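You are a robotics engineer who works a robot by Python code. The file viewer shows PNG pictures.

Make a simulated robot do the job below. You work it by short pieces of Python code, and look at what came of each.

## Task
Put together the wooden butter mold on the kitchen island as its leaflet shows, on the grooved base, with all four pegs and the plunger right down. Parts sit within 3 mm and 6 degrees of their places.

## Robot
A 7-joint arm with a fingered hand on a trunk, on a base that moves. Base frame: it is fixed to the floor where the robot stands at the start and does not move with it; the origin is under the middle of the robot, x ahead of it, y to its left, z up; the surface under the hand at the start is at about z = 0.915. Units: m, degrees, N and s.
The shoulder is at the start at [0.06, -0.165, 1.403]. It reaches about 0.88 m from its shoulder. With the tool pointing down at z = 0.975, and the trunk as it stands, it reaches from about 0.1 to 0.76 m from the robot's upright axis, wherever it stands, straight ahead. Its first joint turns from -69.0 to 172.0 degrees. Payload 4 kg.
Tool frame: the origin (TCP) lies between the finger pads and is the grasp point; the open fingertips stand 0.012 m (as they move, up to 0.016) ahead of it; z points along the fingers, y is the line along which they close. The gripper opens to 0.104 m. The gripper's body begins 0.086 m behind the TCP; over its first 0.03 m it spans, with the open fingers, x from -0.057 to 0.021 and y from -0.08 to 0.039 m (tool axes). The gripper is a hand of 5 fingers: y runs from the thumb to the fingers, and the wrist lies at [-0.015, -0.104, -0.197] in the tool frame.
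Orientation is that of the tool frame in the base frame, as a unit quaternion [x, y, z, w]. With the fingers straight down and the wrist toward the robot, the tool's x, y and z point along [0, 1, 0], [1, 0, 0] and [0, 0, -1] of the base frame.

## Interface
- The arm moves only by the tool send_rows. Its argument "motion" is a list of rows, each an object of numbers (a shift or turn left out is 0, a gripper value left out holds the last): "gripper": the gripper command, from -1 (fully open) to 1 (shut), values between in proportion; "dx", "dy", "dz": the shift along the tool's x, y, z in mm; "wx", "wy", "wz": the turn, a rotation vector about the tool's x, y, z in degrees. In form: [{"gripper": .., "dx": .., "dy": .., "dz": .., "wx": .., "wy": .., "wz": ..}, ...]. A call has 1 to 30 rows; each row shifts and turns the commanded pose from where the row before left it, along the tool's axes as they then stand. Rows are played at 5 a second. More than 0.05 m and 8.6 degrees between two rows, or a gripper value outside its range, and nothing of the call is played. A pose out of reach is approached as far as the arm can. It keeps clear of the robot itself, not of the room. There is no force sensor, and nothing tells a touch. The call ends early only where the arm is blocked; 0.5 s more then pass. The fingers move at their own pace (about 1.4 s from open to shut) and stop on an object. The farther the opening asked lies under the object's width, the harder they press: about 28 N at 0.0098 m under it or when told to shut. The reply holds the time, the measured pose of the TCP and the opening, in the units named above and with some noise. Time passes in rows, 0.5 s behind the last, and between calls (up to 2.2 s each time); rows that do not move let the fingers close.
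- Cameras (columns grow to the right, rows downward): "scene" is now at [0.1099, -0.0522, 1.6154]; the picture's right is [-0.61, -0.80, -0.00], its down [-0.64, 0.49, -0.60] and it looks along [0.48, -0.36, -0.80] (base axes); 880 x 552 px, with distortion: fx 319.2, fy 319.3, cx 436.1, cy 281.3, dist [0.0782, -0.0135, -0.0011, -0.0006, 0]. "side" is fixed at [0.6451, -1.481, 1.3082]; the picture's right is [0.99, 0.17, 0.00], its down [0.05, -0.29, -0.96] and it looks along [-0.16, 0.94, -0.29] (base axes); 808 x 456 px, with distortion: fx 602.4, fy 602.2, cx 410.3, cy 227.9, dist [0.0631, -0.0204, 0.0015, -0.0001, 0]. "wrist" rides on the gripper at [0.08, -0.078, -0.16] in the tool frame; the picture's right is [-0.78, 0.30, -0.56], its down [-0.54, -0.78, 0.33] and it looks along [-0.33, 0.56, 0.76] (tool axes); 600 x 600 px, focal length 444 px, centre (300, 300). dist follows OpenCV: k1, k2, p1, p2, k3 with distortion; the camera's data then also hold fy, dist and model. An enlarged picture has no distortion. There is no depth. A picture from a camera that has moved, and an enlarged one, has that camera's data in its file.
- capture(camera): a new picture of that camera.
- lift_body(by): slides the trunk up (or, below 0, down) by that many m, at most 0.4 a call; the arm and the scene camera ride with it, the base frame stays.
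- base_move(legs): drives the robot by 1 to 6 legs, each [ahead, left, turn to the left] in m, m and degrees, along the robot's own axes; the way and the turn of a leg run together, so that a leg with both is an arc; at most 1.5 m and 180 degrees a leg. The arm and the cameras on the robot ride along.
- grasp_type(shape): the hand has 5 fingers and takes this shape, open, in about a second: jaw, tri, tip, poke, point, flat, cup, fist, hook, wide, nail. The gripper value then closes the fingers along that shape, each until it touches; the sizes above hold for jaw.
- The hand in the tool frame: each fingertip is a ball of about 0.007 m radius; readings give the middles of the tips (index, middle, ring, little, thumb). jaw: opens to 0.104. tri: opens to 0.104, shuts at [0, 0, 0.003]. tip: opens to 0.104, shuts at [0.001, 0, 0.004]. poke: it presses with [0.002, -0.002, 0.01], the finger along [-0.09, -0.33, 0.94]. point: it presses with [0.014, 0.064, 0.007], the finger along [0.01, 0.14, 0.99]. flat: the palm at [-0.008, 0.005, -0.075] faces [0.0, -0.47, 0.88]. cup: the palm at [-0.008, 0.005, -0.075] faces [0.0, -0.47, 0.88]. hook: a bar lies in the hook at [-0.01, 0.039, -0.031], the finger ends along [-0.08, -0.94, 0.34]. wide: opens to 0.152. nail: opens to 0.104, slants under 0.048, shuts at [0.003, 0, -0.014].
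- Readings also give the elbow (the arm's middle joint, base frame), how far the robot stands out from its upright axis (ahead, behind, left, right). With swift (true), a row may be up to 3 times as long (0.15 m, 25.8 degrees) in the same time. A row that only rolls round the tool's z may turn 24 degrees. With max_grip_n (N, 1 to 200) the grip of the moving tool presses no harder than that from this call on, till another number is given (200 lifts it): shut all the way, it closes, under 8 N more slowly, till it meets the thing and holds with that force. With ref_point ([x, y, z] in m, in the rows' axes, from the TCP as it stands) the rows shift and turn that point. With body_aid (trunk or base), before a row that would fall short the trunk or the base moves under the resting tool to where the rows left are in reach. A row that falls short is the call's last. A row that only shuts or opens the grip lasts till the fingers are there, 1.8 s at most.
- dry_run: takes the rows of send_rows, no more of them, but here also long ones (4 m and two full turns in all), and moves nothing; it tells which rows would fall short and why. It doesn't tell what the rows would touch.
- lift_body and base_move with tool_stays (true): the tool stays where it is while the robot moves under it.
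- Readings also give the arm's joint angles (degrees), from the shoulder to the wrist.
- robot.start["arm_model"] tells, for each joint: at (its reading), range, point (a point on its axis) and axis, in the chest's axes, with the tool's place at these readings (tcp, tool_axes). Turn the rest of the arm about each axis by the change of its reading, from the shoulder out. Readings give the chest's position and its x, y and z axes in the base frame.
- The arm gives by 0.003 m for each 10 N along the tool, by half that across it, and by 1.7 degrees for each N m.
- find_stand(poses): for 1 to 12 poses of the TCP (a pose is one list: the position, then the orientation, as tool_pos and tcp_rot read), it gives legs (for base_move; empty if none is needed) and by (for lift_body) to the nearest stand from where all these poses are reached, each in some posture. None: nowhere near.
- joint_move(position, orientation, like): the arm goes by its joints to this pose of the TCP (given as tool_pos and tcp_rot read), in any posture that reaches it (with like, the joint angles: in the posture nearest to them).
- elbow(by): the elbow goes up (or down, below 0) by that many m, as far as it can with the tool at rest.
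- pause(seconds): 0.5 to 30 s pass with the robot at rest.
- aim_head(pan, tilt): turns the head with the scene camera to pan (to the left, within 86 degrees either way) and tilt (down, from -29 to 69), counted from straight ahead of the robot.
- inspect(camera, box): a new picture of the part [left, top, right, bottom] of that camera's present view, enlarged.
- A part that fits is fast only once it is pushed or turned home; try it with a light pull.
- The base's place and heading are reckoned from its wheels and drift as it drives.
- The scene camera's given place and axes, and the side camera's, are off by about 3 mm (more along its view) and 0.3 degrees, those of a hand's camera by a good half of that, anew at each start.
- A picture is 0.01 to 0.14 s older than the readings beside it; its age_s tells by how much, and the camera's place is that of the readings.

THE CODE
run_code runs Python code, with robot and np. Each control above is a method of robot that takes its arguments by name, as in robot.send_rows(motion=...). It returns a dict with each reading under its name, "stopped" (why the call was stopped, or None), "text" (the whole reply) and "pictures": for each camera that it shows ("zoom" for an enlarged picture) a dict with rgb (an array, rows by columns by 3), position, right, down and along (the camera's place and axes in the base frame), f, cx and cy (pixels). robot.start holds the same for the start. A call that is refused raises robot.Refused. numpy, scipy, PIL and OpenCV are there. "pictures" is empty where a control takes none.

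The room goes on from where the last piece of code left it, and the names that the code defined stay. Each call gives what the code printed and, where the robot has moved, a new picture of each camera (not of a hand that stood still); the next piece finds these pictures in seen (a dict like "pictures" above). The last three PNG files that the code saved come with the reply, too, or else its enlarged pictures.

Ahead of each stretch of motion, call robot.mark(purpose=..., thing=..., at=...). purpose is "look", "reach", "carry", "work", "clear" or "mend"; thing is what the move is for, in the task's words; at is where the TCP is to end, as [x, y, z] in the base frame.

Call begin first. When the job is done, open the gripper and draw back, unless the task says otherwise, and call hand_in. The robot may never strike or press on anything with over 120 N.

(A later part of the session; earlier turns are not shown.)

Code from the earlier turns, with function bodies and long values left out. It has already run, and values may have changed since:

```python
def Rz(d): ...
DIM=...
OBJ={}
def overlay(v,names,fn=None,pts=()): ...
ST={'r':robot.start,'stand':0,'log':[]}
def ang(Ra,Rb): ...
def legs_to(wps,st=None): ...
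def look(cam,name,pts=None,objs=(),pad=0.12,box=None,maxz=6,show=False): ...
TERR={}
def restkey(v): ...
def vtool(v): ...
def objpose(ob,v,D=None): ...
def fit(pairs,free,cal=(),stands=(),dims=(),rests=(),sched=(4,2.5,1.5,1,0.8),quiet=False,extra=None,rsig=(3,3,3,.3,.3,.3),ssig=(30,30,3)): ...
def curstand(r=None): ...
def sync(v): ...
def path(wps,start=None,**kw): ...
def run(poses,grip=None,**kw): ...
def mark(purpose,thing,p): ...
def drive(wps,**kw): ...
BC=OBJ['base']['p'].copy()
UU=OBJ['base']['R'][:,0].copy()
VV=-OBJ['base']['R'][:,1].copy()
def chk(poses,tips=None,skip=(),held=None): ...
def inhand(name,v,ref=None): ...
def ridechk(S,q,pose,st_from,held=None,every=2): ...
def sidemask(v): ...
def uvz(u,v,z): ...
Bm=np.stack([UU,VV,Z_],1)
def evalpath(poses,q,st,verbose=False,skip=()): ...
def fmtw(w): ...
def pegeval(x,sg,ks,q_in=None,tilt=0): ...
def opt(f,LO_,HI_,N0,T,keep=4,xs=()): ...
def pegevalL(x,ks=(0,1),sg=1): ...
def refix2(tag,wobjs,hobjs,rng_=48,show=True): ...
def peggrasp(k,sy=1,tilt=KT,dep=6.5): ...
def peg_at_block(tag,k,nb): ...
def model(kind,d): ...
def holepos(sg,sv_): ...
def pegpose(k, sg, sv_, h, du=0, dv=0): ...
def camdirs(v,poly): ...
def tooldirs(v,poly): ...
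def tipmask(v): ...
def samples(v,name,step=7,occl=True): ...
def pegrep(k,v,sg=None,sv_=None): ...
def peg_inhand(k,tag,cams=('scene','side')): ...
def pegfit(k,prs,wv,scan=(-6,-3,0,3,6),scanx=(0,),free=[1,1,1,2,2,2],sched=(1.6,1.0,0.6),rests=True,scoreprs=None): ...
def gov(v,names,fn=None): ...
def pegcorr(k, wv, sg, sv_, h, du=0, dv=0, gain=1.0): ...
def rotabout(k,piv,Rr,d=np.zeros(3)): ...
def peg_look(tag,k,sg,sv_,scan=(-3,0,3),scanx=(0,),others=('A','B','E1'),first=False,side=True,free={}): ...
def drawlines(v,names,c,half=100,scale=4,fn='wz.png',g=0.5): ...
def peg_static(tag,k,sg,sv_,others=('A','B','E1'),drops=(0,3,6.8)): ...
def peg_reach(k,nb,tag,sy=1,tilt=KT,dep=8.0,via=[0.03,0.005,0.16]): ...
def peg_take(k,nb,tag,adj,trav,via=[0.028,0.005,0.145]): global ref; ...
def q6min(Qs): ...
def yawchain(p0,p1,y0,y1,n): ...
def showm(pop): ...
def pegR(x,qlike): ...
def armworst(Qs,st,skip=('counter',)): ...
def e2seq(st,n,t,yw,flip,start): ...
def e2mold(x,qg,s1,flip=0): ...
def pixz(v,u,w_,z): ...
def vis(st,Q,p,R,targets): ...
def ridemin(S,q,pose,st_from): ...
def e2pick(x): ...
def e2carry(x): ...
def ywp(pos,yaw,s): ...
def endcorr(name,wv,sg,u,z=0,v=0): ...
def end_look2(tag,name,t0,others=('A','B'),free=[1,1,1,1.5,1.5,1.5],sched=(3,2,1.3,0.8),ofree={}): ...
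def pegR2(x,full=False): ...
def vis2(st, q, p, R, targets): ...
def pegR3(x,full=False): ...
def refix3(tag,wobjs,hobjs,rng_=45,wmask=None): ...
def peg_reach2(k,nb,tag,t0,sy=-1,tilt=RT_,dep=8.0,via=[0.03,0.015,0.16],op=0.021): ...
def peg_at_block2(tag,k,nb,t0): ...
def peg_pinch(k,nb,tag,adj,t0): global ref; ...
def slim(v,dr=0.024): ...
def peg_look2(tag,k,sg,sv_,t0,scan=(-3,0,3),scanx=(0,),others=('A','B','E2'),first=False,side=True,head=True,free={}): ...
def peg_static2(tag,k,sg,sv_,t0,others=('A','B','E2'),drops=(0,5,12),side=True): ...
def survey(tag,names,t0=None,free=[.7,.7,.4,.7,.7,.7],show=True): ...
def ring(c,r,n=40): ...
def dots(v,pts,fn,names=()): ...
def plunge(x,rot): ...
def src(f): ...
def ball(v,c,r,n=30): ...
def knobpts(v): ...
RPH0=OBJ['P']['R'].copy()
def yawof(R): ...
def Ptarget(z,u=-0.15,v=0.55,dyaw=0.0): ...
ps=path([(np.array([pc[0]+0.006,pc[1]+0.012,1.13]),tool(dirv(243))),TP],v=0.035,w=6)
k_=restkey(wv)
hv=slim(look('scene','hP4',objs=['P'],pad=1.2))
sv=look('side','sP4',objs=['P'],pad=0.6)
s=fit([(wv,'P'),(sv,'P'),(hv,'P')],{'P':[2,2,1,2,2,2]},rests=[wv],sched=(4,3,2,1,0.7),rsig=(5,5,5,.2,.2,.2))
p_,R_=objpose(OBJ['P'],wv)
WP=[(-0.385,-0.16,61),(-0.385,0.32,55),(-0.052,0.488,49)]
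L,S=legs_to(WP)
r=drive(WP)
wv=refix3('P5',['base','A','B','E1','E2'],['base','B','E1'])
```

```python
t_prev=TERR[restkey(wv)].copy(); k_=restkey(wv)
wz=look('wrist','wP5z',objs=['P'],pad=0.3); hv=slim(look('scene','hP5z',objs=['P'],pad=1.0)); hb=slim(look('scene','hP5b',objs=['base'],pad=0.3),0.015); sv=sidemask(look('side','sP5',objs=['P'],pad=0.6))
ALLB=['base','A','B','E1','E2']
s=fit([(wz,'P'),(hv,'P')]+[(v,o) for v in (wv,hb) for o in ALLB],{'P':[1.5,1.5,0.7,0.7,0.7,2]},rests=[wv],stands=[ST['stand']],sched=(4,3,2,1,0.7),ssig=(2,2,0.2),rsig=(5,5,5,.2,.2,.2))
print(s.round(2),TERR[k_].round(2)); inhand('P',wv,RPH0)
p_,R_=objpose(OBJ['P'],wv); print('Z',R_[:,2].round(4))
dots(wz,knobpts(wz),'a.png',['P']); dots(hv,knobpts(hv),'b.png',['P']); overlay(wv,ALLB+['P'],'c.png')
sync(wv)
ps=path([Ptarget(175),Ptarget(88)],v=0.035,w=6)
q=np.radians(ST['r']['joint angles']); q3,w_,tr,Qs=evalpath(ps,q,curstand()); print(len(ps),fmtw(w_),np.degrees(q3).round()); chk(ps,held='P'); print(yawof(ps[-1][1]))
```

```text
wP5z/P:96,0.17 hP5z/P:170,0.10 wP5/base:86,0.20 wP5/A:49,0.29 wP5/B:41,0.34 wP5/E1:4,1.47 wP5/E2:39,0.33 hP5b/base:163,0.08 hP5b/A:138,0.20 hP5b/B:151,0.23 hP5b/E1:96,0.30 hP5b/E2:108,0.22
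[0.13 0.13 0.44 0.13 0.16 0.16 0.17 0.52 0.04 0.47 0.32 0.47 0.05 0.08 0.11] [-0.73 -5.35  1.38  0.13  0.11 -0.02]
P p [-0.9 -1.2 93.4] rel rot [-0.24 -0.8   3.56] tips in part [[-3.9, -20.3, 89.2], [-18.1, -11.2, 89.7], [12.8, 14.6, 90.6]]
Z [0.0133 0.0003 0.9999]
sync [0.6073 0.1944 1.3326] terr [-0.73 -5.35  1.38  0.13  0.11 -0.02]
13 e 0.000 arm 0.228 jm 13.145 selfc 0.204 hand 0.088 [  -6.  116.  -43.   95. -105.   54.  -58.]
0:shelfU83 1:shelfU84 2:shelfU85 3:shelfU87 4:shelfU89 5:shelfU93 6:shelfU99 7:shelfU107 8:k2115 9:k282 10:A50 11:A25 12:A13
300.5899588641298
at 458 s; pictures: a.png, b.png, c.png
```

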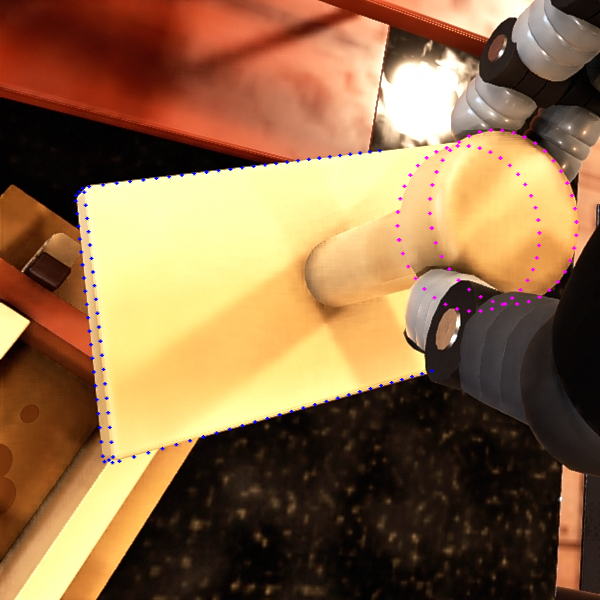

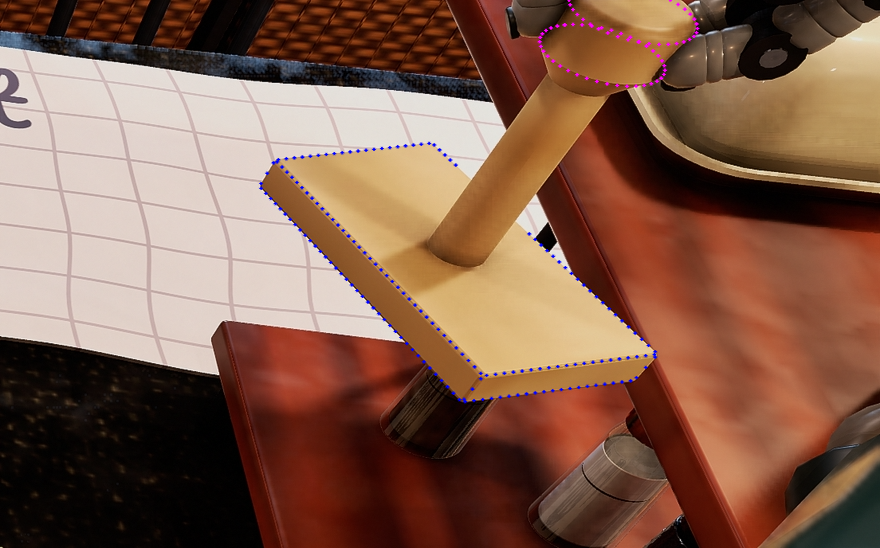

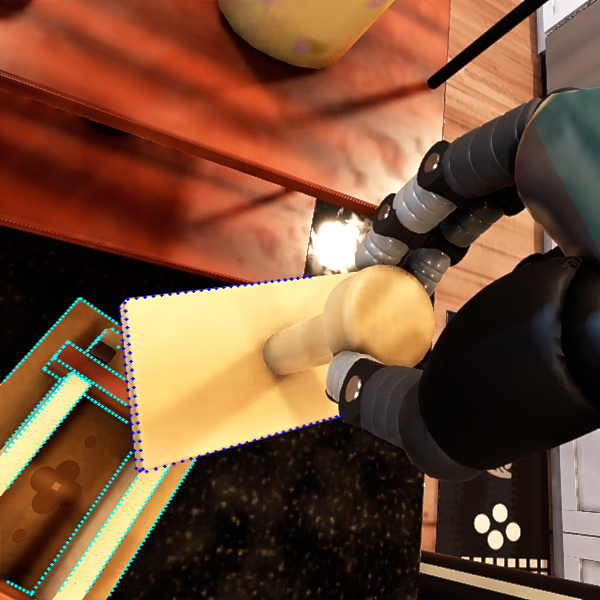

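```python
def Puvz(v):
    p,R=objpose(OBJ['P'],v); u=(p-BC)@Bm*1e3
    print('P uvz',u.round(2),'X',(R[:,0]@Bm).round(4),'Z',(R[:,2]@Bm).round(4))
    print('  corners',[((p+R@np.array([a*DIM['pL'],b*DIM['pW'],0])/1e3-BC)@Bm*1e3).round(1).tolist() for a in (1,-1) for b in (1,-1)])
    return u
def P_look(tag,t0,free=[1,1,0.7,0.7,0.7,1.5],ofree={},sched=(3,2,1.3,0.8)):
    wv=look('wrist','w'+tag,objs=['P'],pad=0.35); wf=look('wrist','wf'+tag,objs=['base','P'],pad=0.05); hv=slim(look('scene','h'+tag,objs=['base','P'],pad=0.05),0.02); sv=sidemask(look('side','s'+tag,objs=['P','base'],pad=0.1)); vs=[wv,wf,hv,sv]
    TERR[restkey(wv)]=np.array(t0,float)
    fit([(v,o) for v in (wv,wf,hv) for o in ALLB],{},rests=[wv],stands=[ST['stand']],sched=(5,3,2,1.2),ssig=(1,1,0.1),rsig=(6,6,6,.5,.5,.5),quiet=True)
    s=fit([(v,o) for v in vs for o in ['P']+ALLB],{'P':free,**ofree},rests=[wv],stands=[ST['stand']],sched=sched,ssig=(1,1,0.1),rsig=(6,6,6,.5,.5,.5))
    for v in (wf,hv,sv): overlay(v,['P']+ALLB,v.name+'.png')
    inhand('P',wv,RPH0); Puvz(wv); print('true-cmd (uvz)',((vtool(wv)[0]-ST['cmd'][0])@Bm*1e3).round(2),'terr',TERR[restkey(wv)].round(2)); return wv,vs
ps=path([Ptarget(175),Ptarget(86)],v=0.035,w=6)
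t_prev=TERR[restkey(wv)].copy()
mark('carry','plunger',Ptarget(0)[0])
r=run(ps); print(r['fingertips'])
wv,vs=P_look('P6',[-2,-3.5,0,0,0,0])
```

```text
t 461.4 stop None tcp [0.64   0.2594 1.113 ] err mm [-0.3 -0.6 -0.4] deg [ 0.18 -0.18 -0.23] w 0.0216
   q [-5.9, 115.8, -42.3, 96.2, -105.8, 55.2, -55.8] arm 0.235 shelfU elbow [0.366 0.238 1.535] stand [-0.051  0.484 49.049  1.402]
[[0.009, 0.0168, 0.0042], [-0.0078, 0.0178, 0.0035], [-0.025, -0.0043, -0.0666], [-0.0369, -0.0061, -0.0696], [0.0014, -0.0222, 0.0023]]
wP6/P:95,0.15 wP6/base:97,0.04 wP6/A:46,0.07 wP6/B:44,0.74 wP6/E1:75,0.11 wP6/E2:37,0.24 wfP6/P:95,0.17 wfP6/base:118,0.05 wfP6/A:61,0.11 wfP6/B:60,0.70 wfP6/E1:130,0.13 wfP6/E2:33,0.17 hP6/P:140,0.11 hP6/base:191,0.08 hP6/A:48,0.30 hP6/B:158,0.26 hP6/E1:101,0.33 hP6/E2:99,0.27 sP6/P:120,0.23 sP6/base:33,0.30 sP6/A:121,0.15 sP6/B:6,0.53 sP6/E1:90,0.18 sP6/E2:73,0.14
P p [-1.6 -1.2 92.9] rel rot [-0.15 -1.47  1.93] tips in part [[-4.6, -19.9, 88.8], [-18.5, -10.4, 89.1], [13.4, 15.5, 90.8]]
P uvz [ 0.02  0.15 85.11] X [ 0.9997 -0.0224 -0.0041] Z [0.0043 0.0074 1.    ]
  corners [[57.8, -32.1, 85.1], [59.2, 29.8, 84.6], [-59.1, -29.5, 85.6], [-57.8, 32.4, 85.1]]
true-cmd (uvz) [ 0.43 -0.02 -1.42] terr [-0.52 -3.72  0.43  0.13  0.15  0.04]
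at 461 s; pictures: scene, wrist, side, wfP6.png, hP6.png, sP6.png
```

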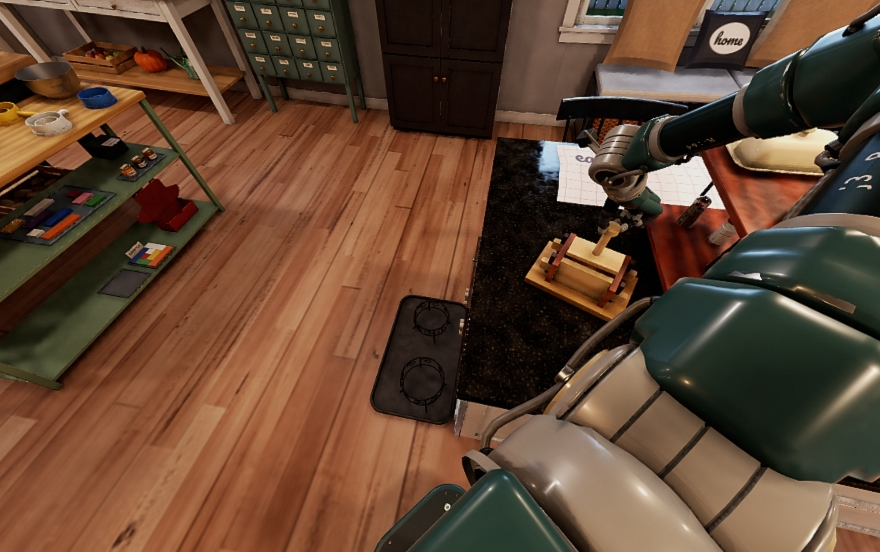

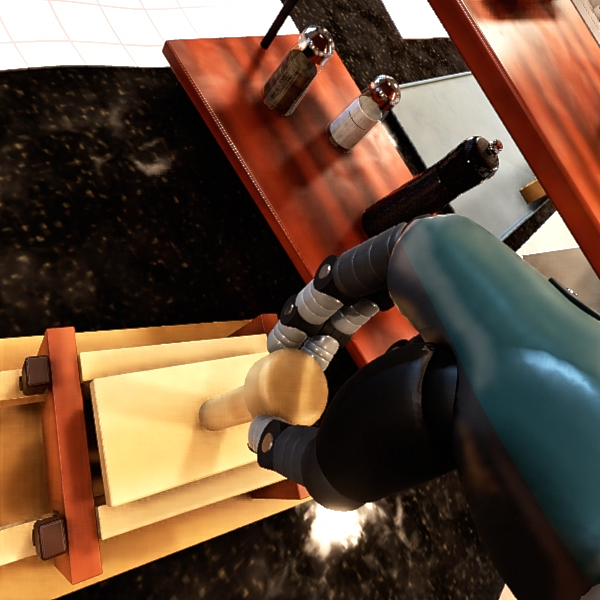

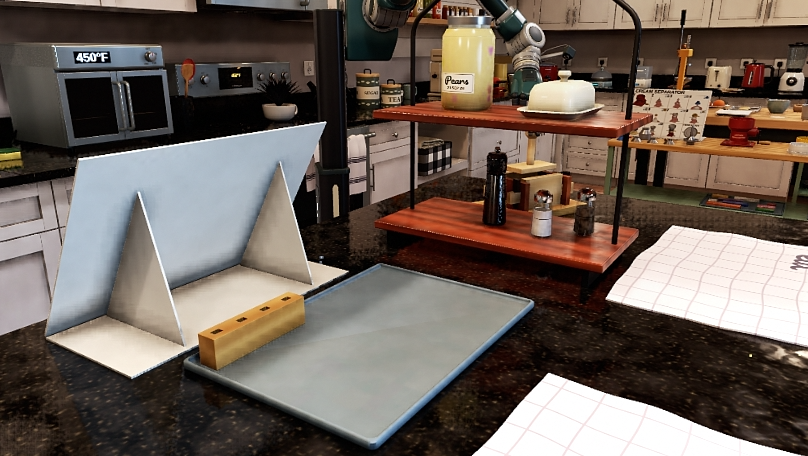

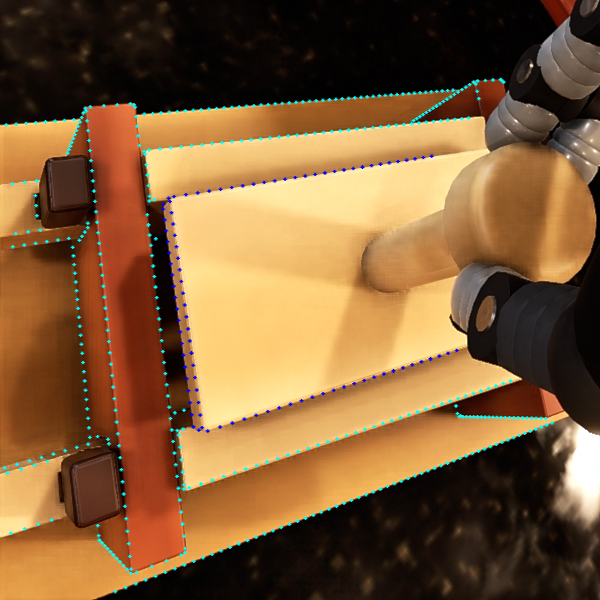

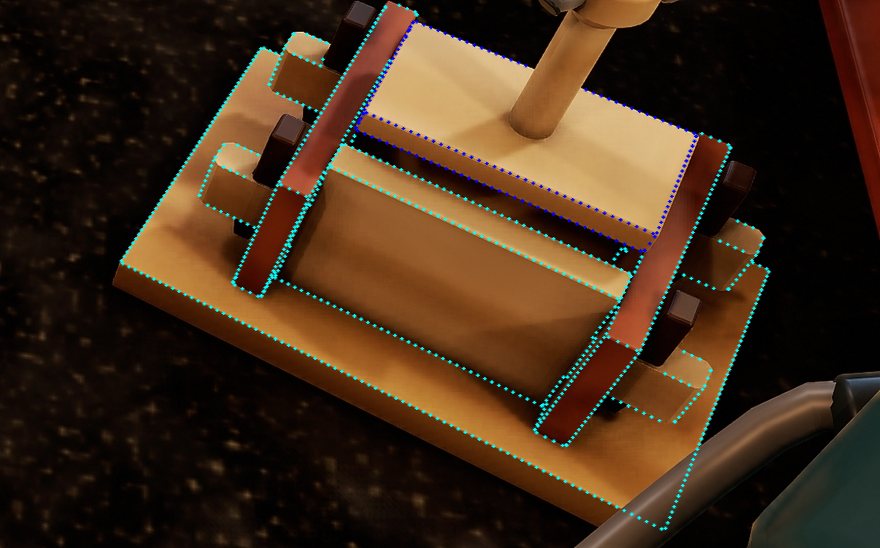

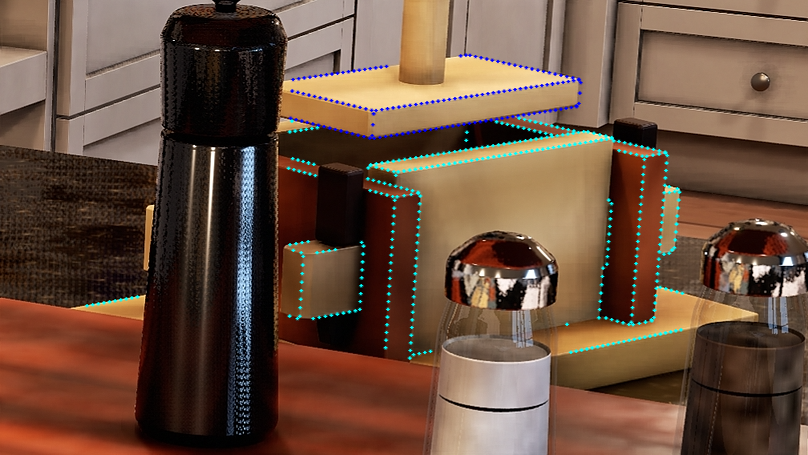

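```python
f_=[.5,.5,.3,.6,.3,.4]
s=fit([(v,o) for v in vs for o in ['P']+ALLB],{'P':[1,1,0.7,0.7,0.7,1.5],'A':f_,'B':f_,'E1':f_,'E2':f_},rests=[wv],stands=[ST['stand']],sched=(2,1.3,0.8),ssig=(1,1,0.1),rsig=(6,6,6,.5,.5,.5))
def opening():
    for k,sg in (('A',-1),('B',1)):
        o=OBJ[k]; out=[]
        for z in (1,-1):
            for x in (-1,1):
                c=[((o['p']+o['R']@np.array([x*58,y*DIM['sT'],z*DIM['sH']])/1e3-BC)@Bm*1e3) for y in (-1,1)]
                c=min(c,key=lambda a:abs(a[1])); out.append(c.round(1).tolist())
        print(k,sorted(out,key=lambda a:(-round(a[2]/40),a[0])))
    for k in ('E1','E2'):
        o=OBJ[k]; out=[]
        for z in (1,-1):
            for x in (-1,1):
                c=[((o['p']+o['R']@np.array([x*31,y*DIM['eT'],z*DIM['eH']])/1e3-BC)@Bm*1e3) for y in (-1,1)]
                c=min(c,key=lambda a:abs(a[0])); out.append(c.round(1).tolist())
        print(k,sorted(out,key=lambda a:(-round(a[2]/40),a[1])))
opening(); Puvz(wv); inhand('P',wv,RPH0)
z1=look('wrist','z1',pts=[uvz(60,-33,75),uvz(60,-48,75),uvz(35,-25,95),uvz(70,-30,75)],pad=0.3); overlay(z1,['P']+ALLB,'a.png')
z2=look('wrist','z2',pts=[uvz(60,33,75),uvz(60,48,75),uvz(35,25,95),uvz(70,30,75)],pad=0.3); overlay(z2,['P']+ALLB,'b.png')
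z3=slim(look('scene','z3',pts=[uvz(62,-48,70),uvz(-62,-48,70),uvz(60,31,97),uvz(-60,31,97)],pad=0.05),0.02); overlay(z3,['P']+ALLB,'c.png')
```

```text
wP6/P:95,0.15 wP6/base:96,0.03 wP6/A:46,0.03 wP6/B:44,0.04 wP6/E1:75,0.09 wP6/E2:36,0.05 wfP6/P:95,0.16 wfP6/base:117,0.04 wfP6/A:61,0.07 wfP6/B:60,0.09 wfP6/E1:130,0.13 wfP6/E2:33,0.06 hP6/P:135,0.08 hP6/base:192,0.08 hP6/A:46,0.24 hP6/B:160,0.23 hP6/E1:99,0.23 hP6/E2:103,0.21 sP6/P:120,0.23 sP6/base:37,0.29 sP6/A:122,0.16 sP6/B:6,0.08 sP6/E1:89,0.11 sP6/E2:73,0.15
A [[-57.3, 33.2, 75.1], [58.7, 33.4, 74.9], [-57.5, 32.7, -4.5], [58.5, 32.9, -4.7]]
B [[-58.1, -32.4, 75.0], [57.9, -31.9, 74.7], [-58.3, -32.5, -4.6], [57.7, -32.0, -4.9]]
E1 [[60.8, -30.1, 70.1], [61.1, 31.9, 70.2], [60.7, -30.0, 0.4], [61.1, 32.0, 0.5]]
E2 [[-61.4, -30.6, 70.3], [-61.7, 31.4, 70.2], [-61.3, -30.8, 0.6], [-61.5, 31.2, 0.5]]
P uvz [ 0.13  0.17 85.1 ] X [ 0.9997 -0.0224 -0.0045] Z [0.0047 0.0078 1.    ]
  corners [[57.9, -32.1, 85.1], [59.3, 29.8, 84.6], [-59.0, -29.5, 85.6], [-57.6, 32.5, 85.1]]
P p [-1.7 -1.2 93. ] rel rot [-0.13 -1.43  1.95] tips in part [[-4.5, -20.0, 88.9], [-18.4, -10.4, 89.2], [13.4, 15.5, 90.8]]
at 461 s; pictures: a.png, b.png, c.png
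```

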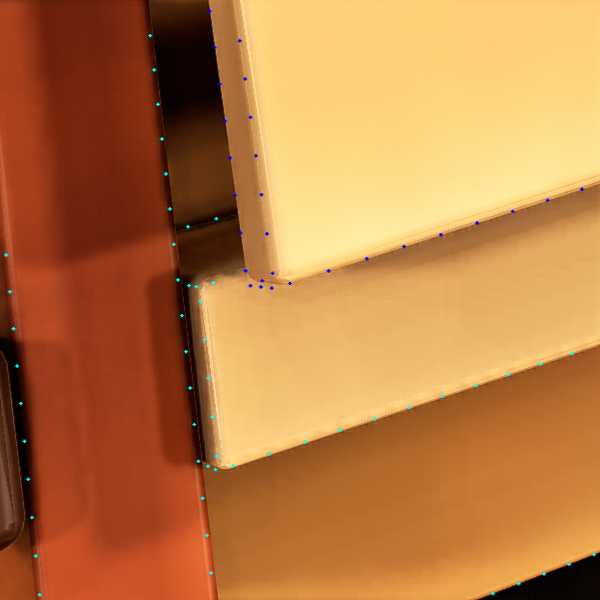

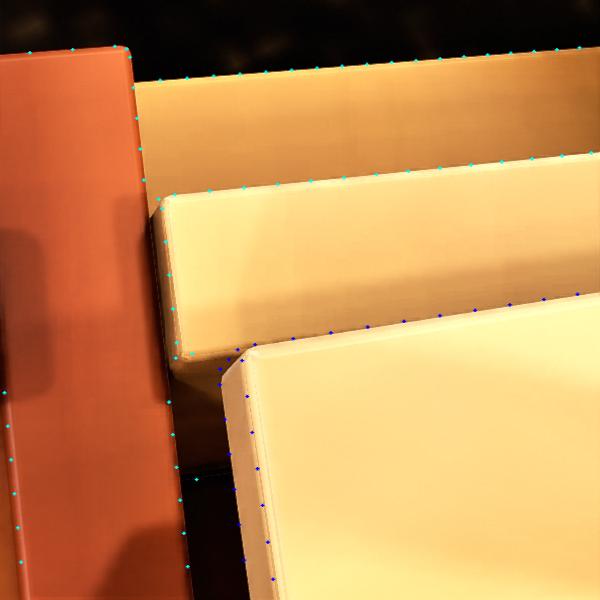

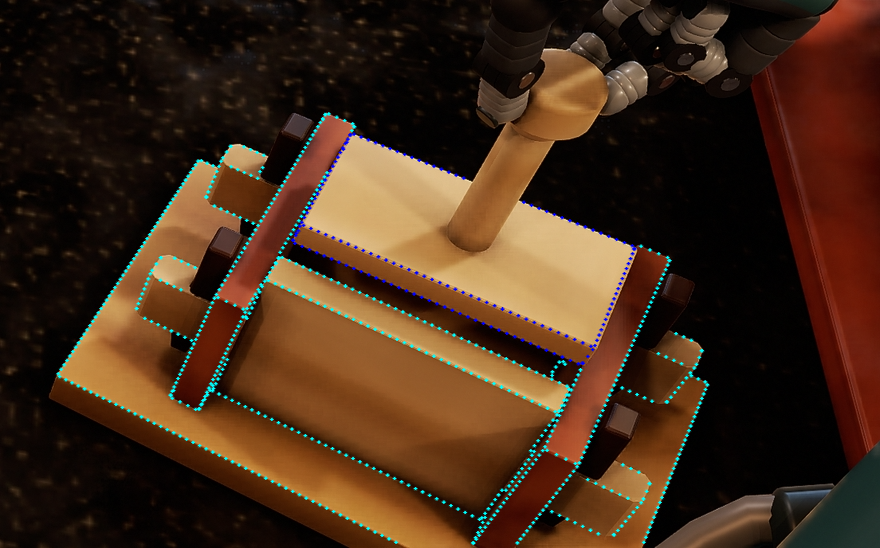

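```python
def Pcorr(wv,z,u=-0.2,v=0.55,dyaw=0.0):
    tp,tR=vtool(wv); pw,Rw=Ptarget(z,u,v,dyaw); pc,Rc=ST['cmd']; return pc+(pw-tp),Rw@tR.T@Rc
tg=Pcorr(wv,78); print(((tg[0]-ST['cmd'][0])@Bm*1e3).round(2),ang(tg[1],ST['cmd'][1]))
ps=path([tg],v=0.004,w=0.8); print(len(ps))
t_prev=TERR[restkey(wv)].copy()
r=run(ps); print(r['fingertips'])
wv,vs=P_look('P7',t_prev)
```

```text
[-0.8  -0.38 -7.09] 1.5456214436845293
4
t 462.5 stop None tcp [0.639  0.2589 1.107 ] err mm [-0.6 -0.5  0.7] deg [-0.08  0.   -0.16] w 0.0216
   q [-6.7, 114.8, -41.6, 95.9, -106.7, 56.2, -53.9] arm 0.233 shelfU elbow [0.369 0.237 1.53 ] stand [-0.052  0.484 49.056  1.402]
[[0.009, 0.0168, 0.0042], [-0.0078, 0.0178, 0.0035], [-0.025, -0.0043, -0.0666], [-0.0369, -0.0061, -0.0696], [0.0014, -0.0222, 0.0023]]
wP7/P:95,0.11 wP7/base:94,0.04 wP7/A:47,0.04 wP7/B:42,0.06 wP7/E1:68,0.07 wP7/E2:37,0.03 wfP7/P:95,0.14 wfP7/base:112,0.06 wfP7/A:62,0.08 wfP7/B:57,0.07 wfP7/E1:131,0.12 wfP7/E2:33,0.15 hP7/P:132,0.12 hP7/base:194,0.08 hP7/A:56,0.23 hP7/B:161,0.21 hP7/E1:94,0.25 hP7/E2:106,0.23 sP7/P:121,0.15 sP7/base:36,0.29 sP7/A:121,0.16 sP7/E1:81,0.13 sP7/E2:74,0.15
P p [-1.7 -1.2 92.8] rel rot [-0.35 -1.21  1.86] tips in part [[-4.4, -20.5, 88.6], [-18.3, -10.9, 89.0], [13.6, 14.9, 90.7]]
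P uvz [-0.84  0.21 78.9 ] X [ 1.     -0.0007 -0.005 ] Z [ 0.005  -0.0048  1.    ]
  corners [[57.6, -30.8, 78.5], [57.7, 31.2, 78.8], [-59.3, -30.7, 79.0], [-59.3, 31.2, 79.3]]
true-cmd (uvz) [ 0.63 -0.16 -0.64] terr [-0.29 -3.63  0.15  0.06  0.18  0.08]
at 463 s; pictures: scene, wrist, side, wfP7.png, hP7.png, sP7.png
```

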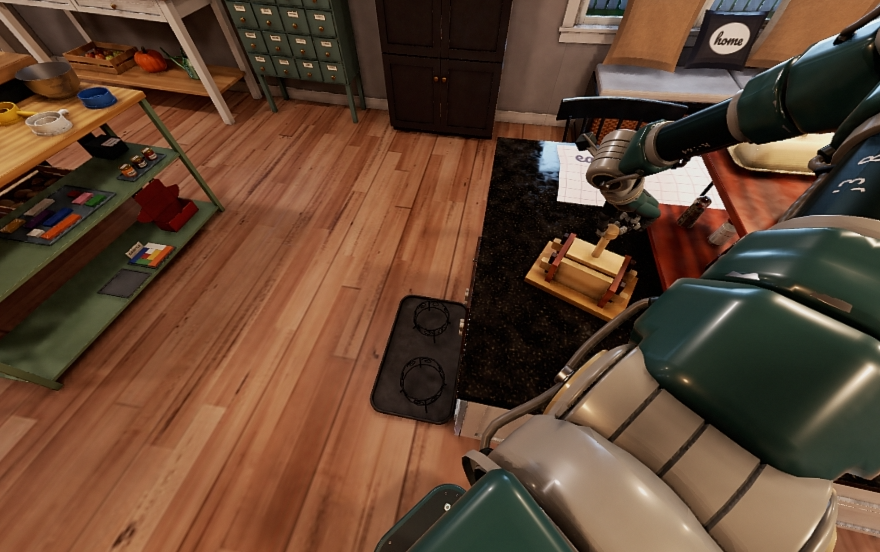

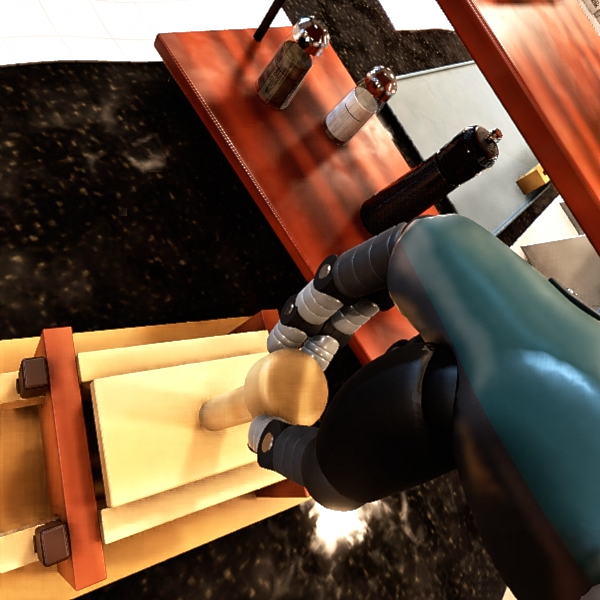

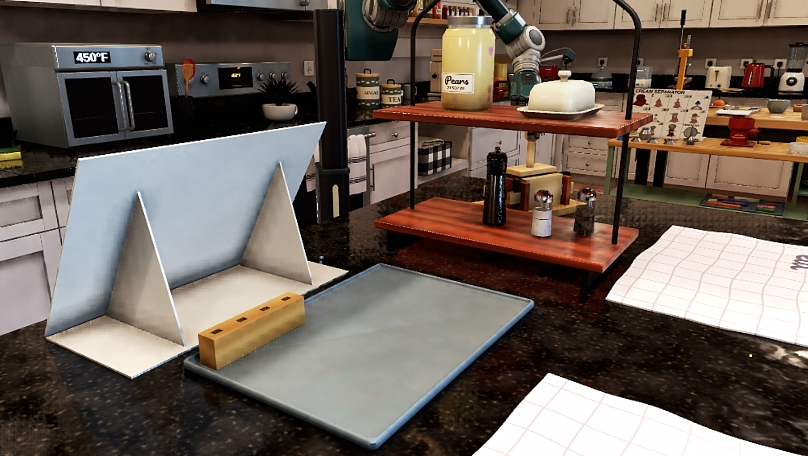

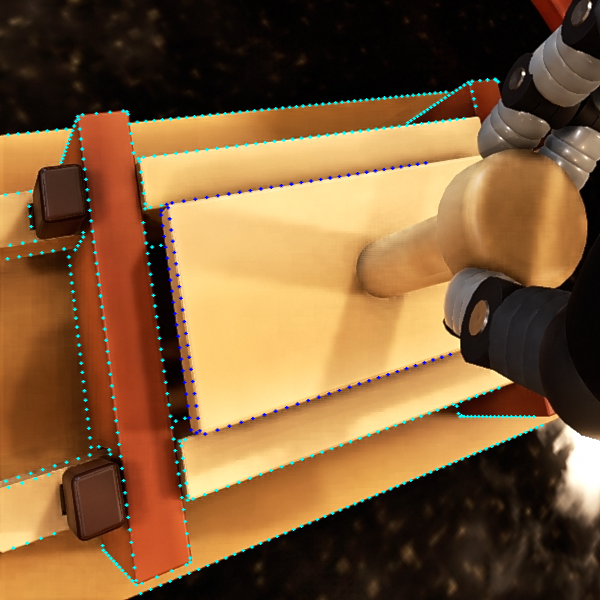

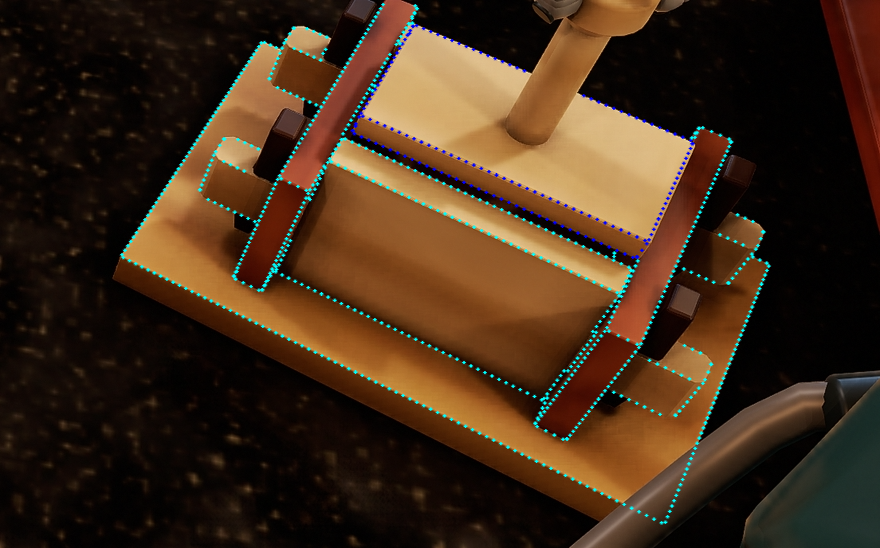

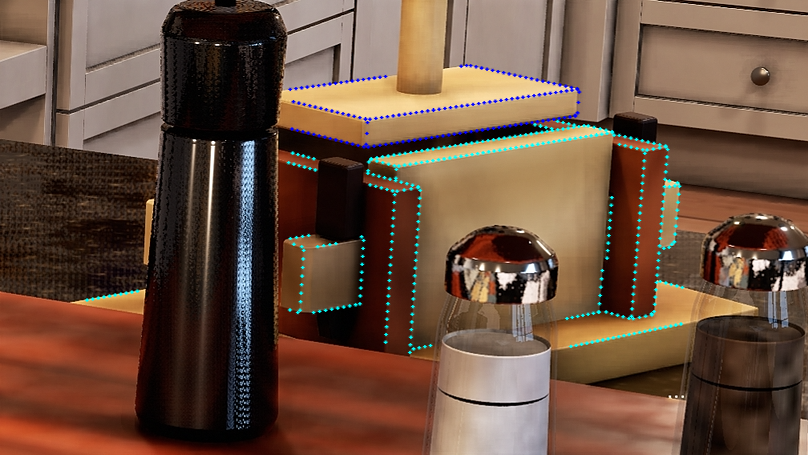

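```python
def Pshift(wv,z,u=-0.2,v=0.55,yaw=0.003):
    p,R=objpose(OBJ['P'],wv); pc,Rc=ST['cmd']
    Xd=UU+VV*yaw; a=np.degrees(np.arctan2(Xd[1],Xd[0])-np.arctan2(R[1,0],R[0,0]))
    return pc+(uvz(u,v,z)-p),Rz(a)@Rc
tg=Pshift(wv,66); print(((tg[0]-ST['cmd'][0])@Bm*1e3).round(2),ang(tg[1],ST['cmd'][1]))
pc,Rc=ST['cmd']; d=tg[0]-pc
ps=[(pc+np.r_[d[:2],d[2]*s],tg[1]) for s in (0.15,0.35,0.6,0.85,1.0)]
t_prev=TERR[restkey(wv)].copy()
r=run(ps); print(r['fingertips'])
wv,vs=P_look('P8',t_prev)
```

```text
[  0.64   0.34 -12.9 ] 0.21175137032310387
t 463.9 stop None tcp [0.6399 0.2594 1.1028] err mm [-0.3 -0.4  9.4] deg [-0.24 -0.37  0.08] w 0.0217
   q [-7.4, 113.5, -40.8, 94.8, -107.6, 56.3, -53.9] arm 0.230 shelfU elbow [0.371 0.236 1.523] stand [-0.052  0.484 49.07   1.402]
[[0.0094, 0.0162, 0.004], [-0.0078, 0.0178, 0.0035], [-0.025, -0.0043, -0.0666], [-0.0369, -0.0061, -0.0696], [-0.0008, -0.0218, 0.003]]
wP8/P:97,0.06 wP8/base:93,0.07 wP8/A:62,0.07 wP8/B:49,0.12 wP8/E1:69,0.06 wP8/E2:36,0.04 wfP8/P:95,0.05 wfP8/base:112,0.07 wfP8/A:77,0.10 wfP8/B:65,0.17 wfP8/E1:131,0.12 wfP8/E2:31,0.04 hP8/P:141,0.18 hP8/base:193,0.09 hP8/A:83,0.08 hP8/B:146,0.26 hP8/E1:96,0.24 hP8/E2:107,0.25 sP8/P:99,0.30 sP8/base:38,0.16 sP8/A:113,0.16 sP8/E1:75,0.12 sP8/E2:74,0.13
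P p [-3.2 -2.2 92.2] rel rot [ 0.64 -2.12 -1.  ] tips in part [[-4.4, -19.7, 88.7], [-18.4, -9.6, 88.7], [12.8, 15.7, 89.1]]
P uvz [-1.13  0.28 75.35] X [ 0.9987 -0.0508 -0.0057] Z [0.0063 0.0106 0.9999]
  corners [[55.7, -33.6, 75.4], [58.8, 28.3, 74.7], [-61.1, -27.7, 76.0], [-58.0, 34.2, 75.3]]
true-cmd (uvz) [0.15 0.56 8.21] terr [-0.13 -4.39  0.29  0.1   0.14  0.06]
at 464 s; pictures: scene, wrist, side, wfP8.png, hP8.png, sP8.png
```

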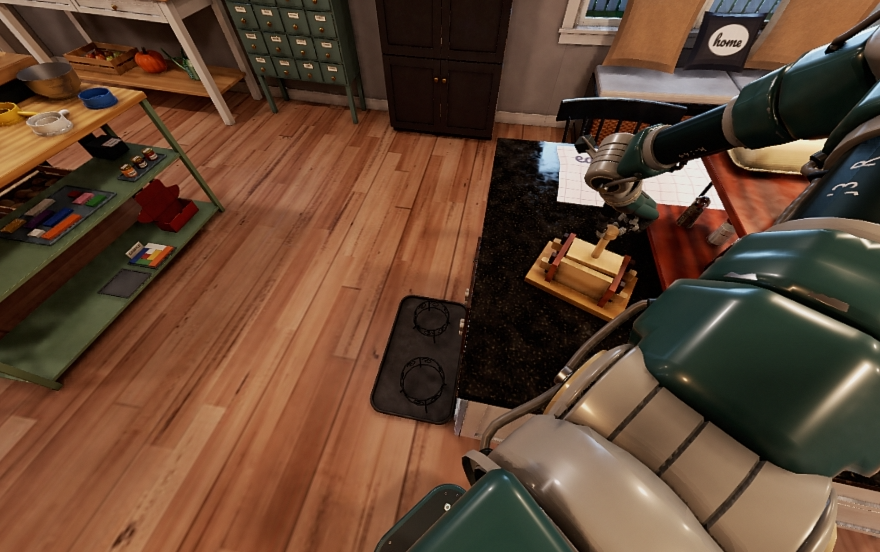

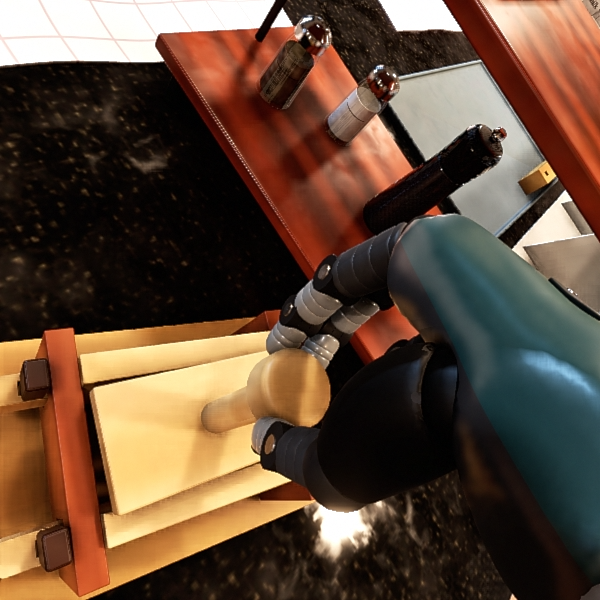

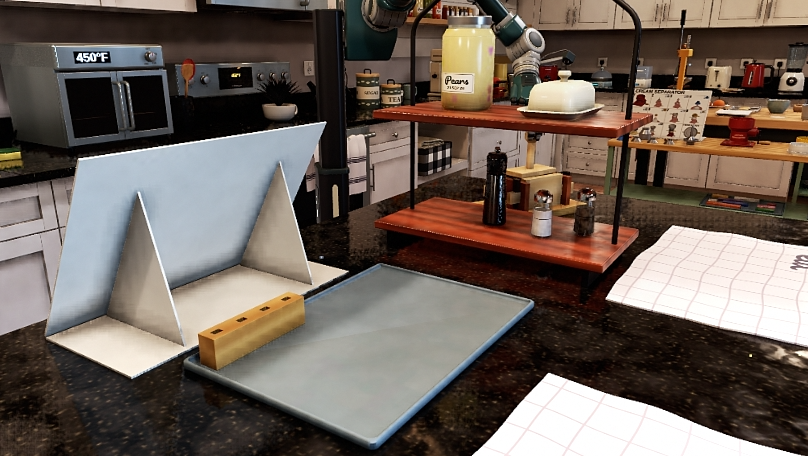

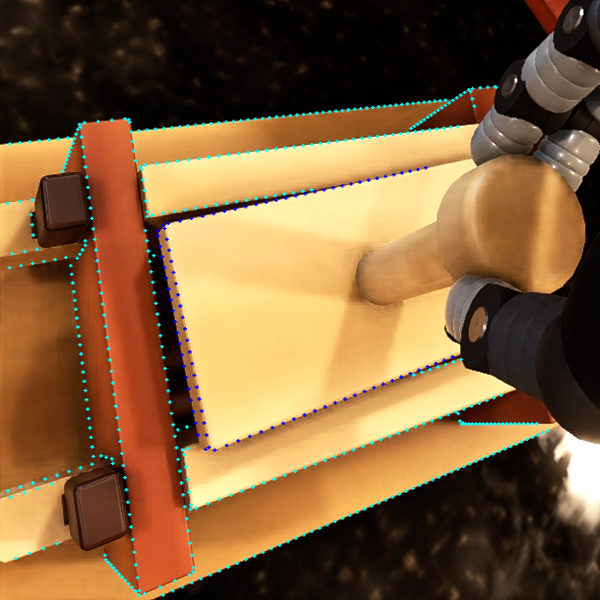

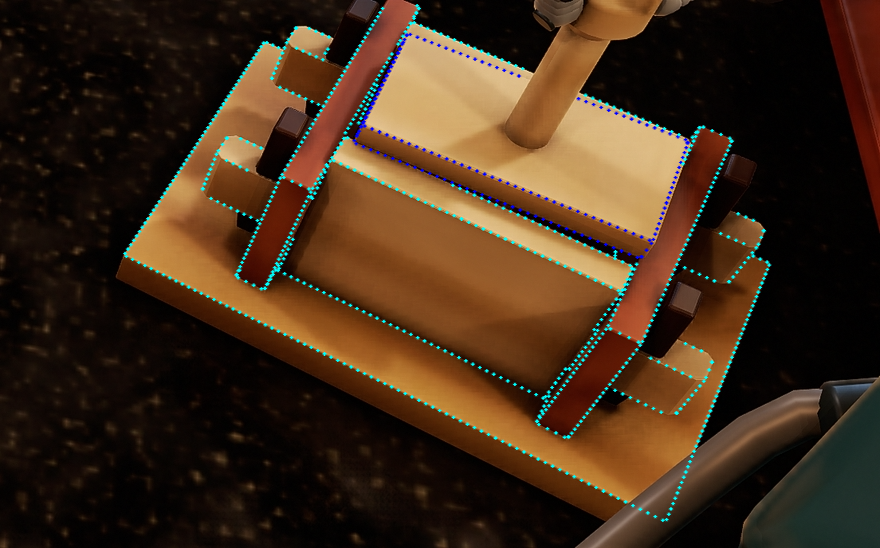

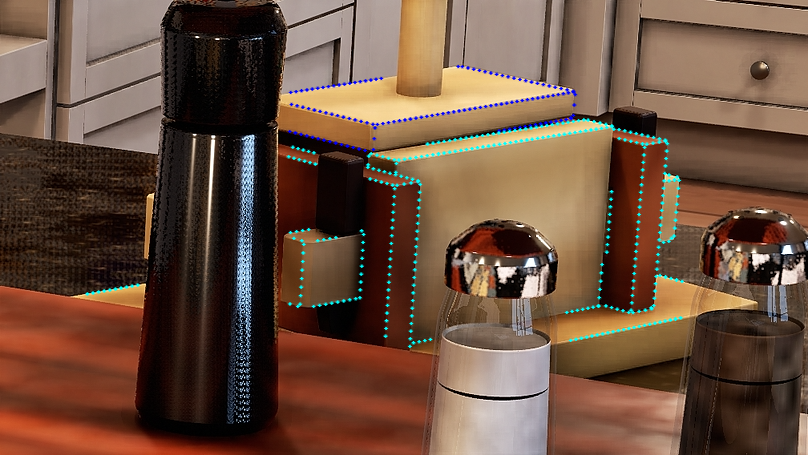

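```python
pc,Rc=ST['cmd']; p,R=objpose(OBJ['P'],wv)
Xd=UU+VV*0.003; a=np.degrees(np.arctan2(Xd[1],Xd[0])-np.arctan2(R[1,0],R[0,0])); print(a)
dl=(uvz(-0.2,0.55,0)-p)[:2]*0.7; print(dl@Bm[:2,:2]*1e3)
ps=[(pc+[0,0,0.004],Rc),(pc+[0,0,0.008],Rc),(pc+[0,0,0.0105],Rc),(pc+[dl[0]/2,dl[1]/2,0.0108],Rz(a/2)@Rc),(pc+[dl[0],dl[1],0.0108],Rz(a)@Rc)]
t_prev=TERR[restkey(wv)].copy()
mark('mend','plunger',ps[-1][0])
r=run(ps); print(r['fingertips'])
wv,vs=P_look('P9',t_prev,free=[1.5,1.5,0.7,1,1,3],sched=(5,3,2,1.3,0.8))
```

```text
-3.0820569931463657
[0.6525 0.1921]
t 465.2 stop None tcp [0.6406 0.2598 1.1059] err mm [ 0.  -0.6  1.7] deg [0.14 0.31 0.16] w 0.0217
   q [-7.3, 113.8, -39.8, 94.7, -105.1, 58.6, -53.3] arm 0.236 shelfU elbow [0.371 0.237 1.524] stand [-0.052  0.484 49.059  1.401]
[[0.0097, 0.017, 0.0037], [-0.0078, 0.0178, 0.0035], [-0.025, -0.0043, -0.0666], [-0.0369, -0.0061, -0.0696], [0.0004, -0.0217, 0.0031]]
wP9/P:95,0.16 wP9/base:96,0.03 wP9/A:64,0.06 wP9/B:41,0.07 wP9/E1:82,0.10 wP9/E2:36,0.05 wfP9/P:93,0.14 wfP9/base:109,0.05 wfP9/A:78,0.11 wfP9/B:60,0.11 wfP9/E1:129,0.12 wfP9/E2:32,0.06 hP9/P:130,0.19 hP9/base:192,0.09 hP9/A:86,0.09 hP9/B:162,0.20 hP9/E1:92,0.27 hP9/E2:112,0.25 sP9/P:119,0.21 sP9/base:37,0.28 sP9/A:121,0.15 sP9/E1:77,0.14 sP9/E2:73,0.15
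P p [-2.3 -1.2 92.7] rel rot [-0.27 -1.57  0.12] tips in part [[-4.6, -20.8, 89.1], [-18.5, -10.3, 88.9], [13.0, 14.8, 89.8]]
P uvz [-0.05 -0.81 77.77] X [ 0.9998  0.02   -0.0076] Z [0.0075 0.006  1.    ]
  corners [[59.0, -30.6, 77.5], [57.8, 31.3, 77.1], [-57.9, -33.0, 78.4], [-59.1, 29.0, 78.0]]
true-cmd (uvz) [ 0.32 -0.87  0.28] terr [-1.6  -3.5   0.08  0.05  0.13  0.13]
at 465 s; pictures: scene, wrist, side, wfP9.png, hP9.png, sP9.png
```

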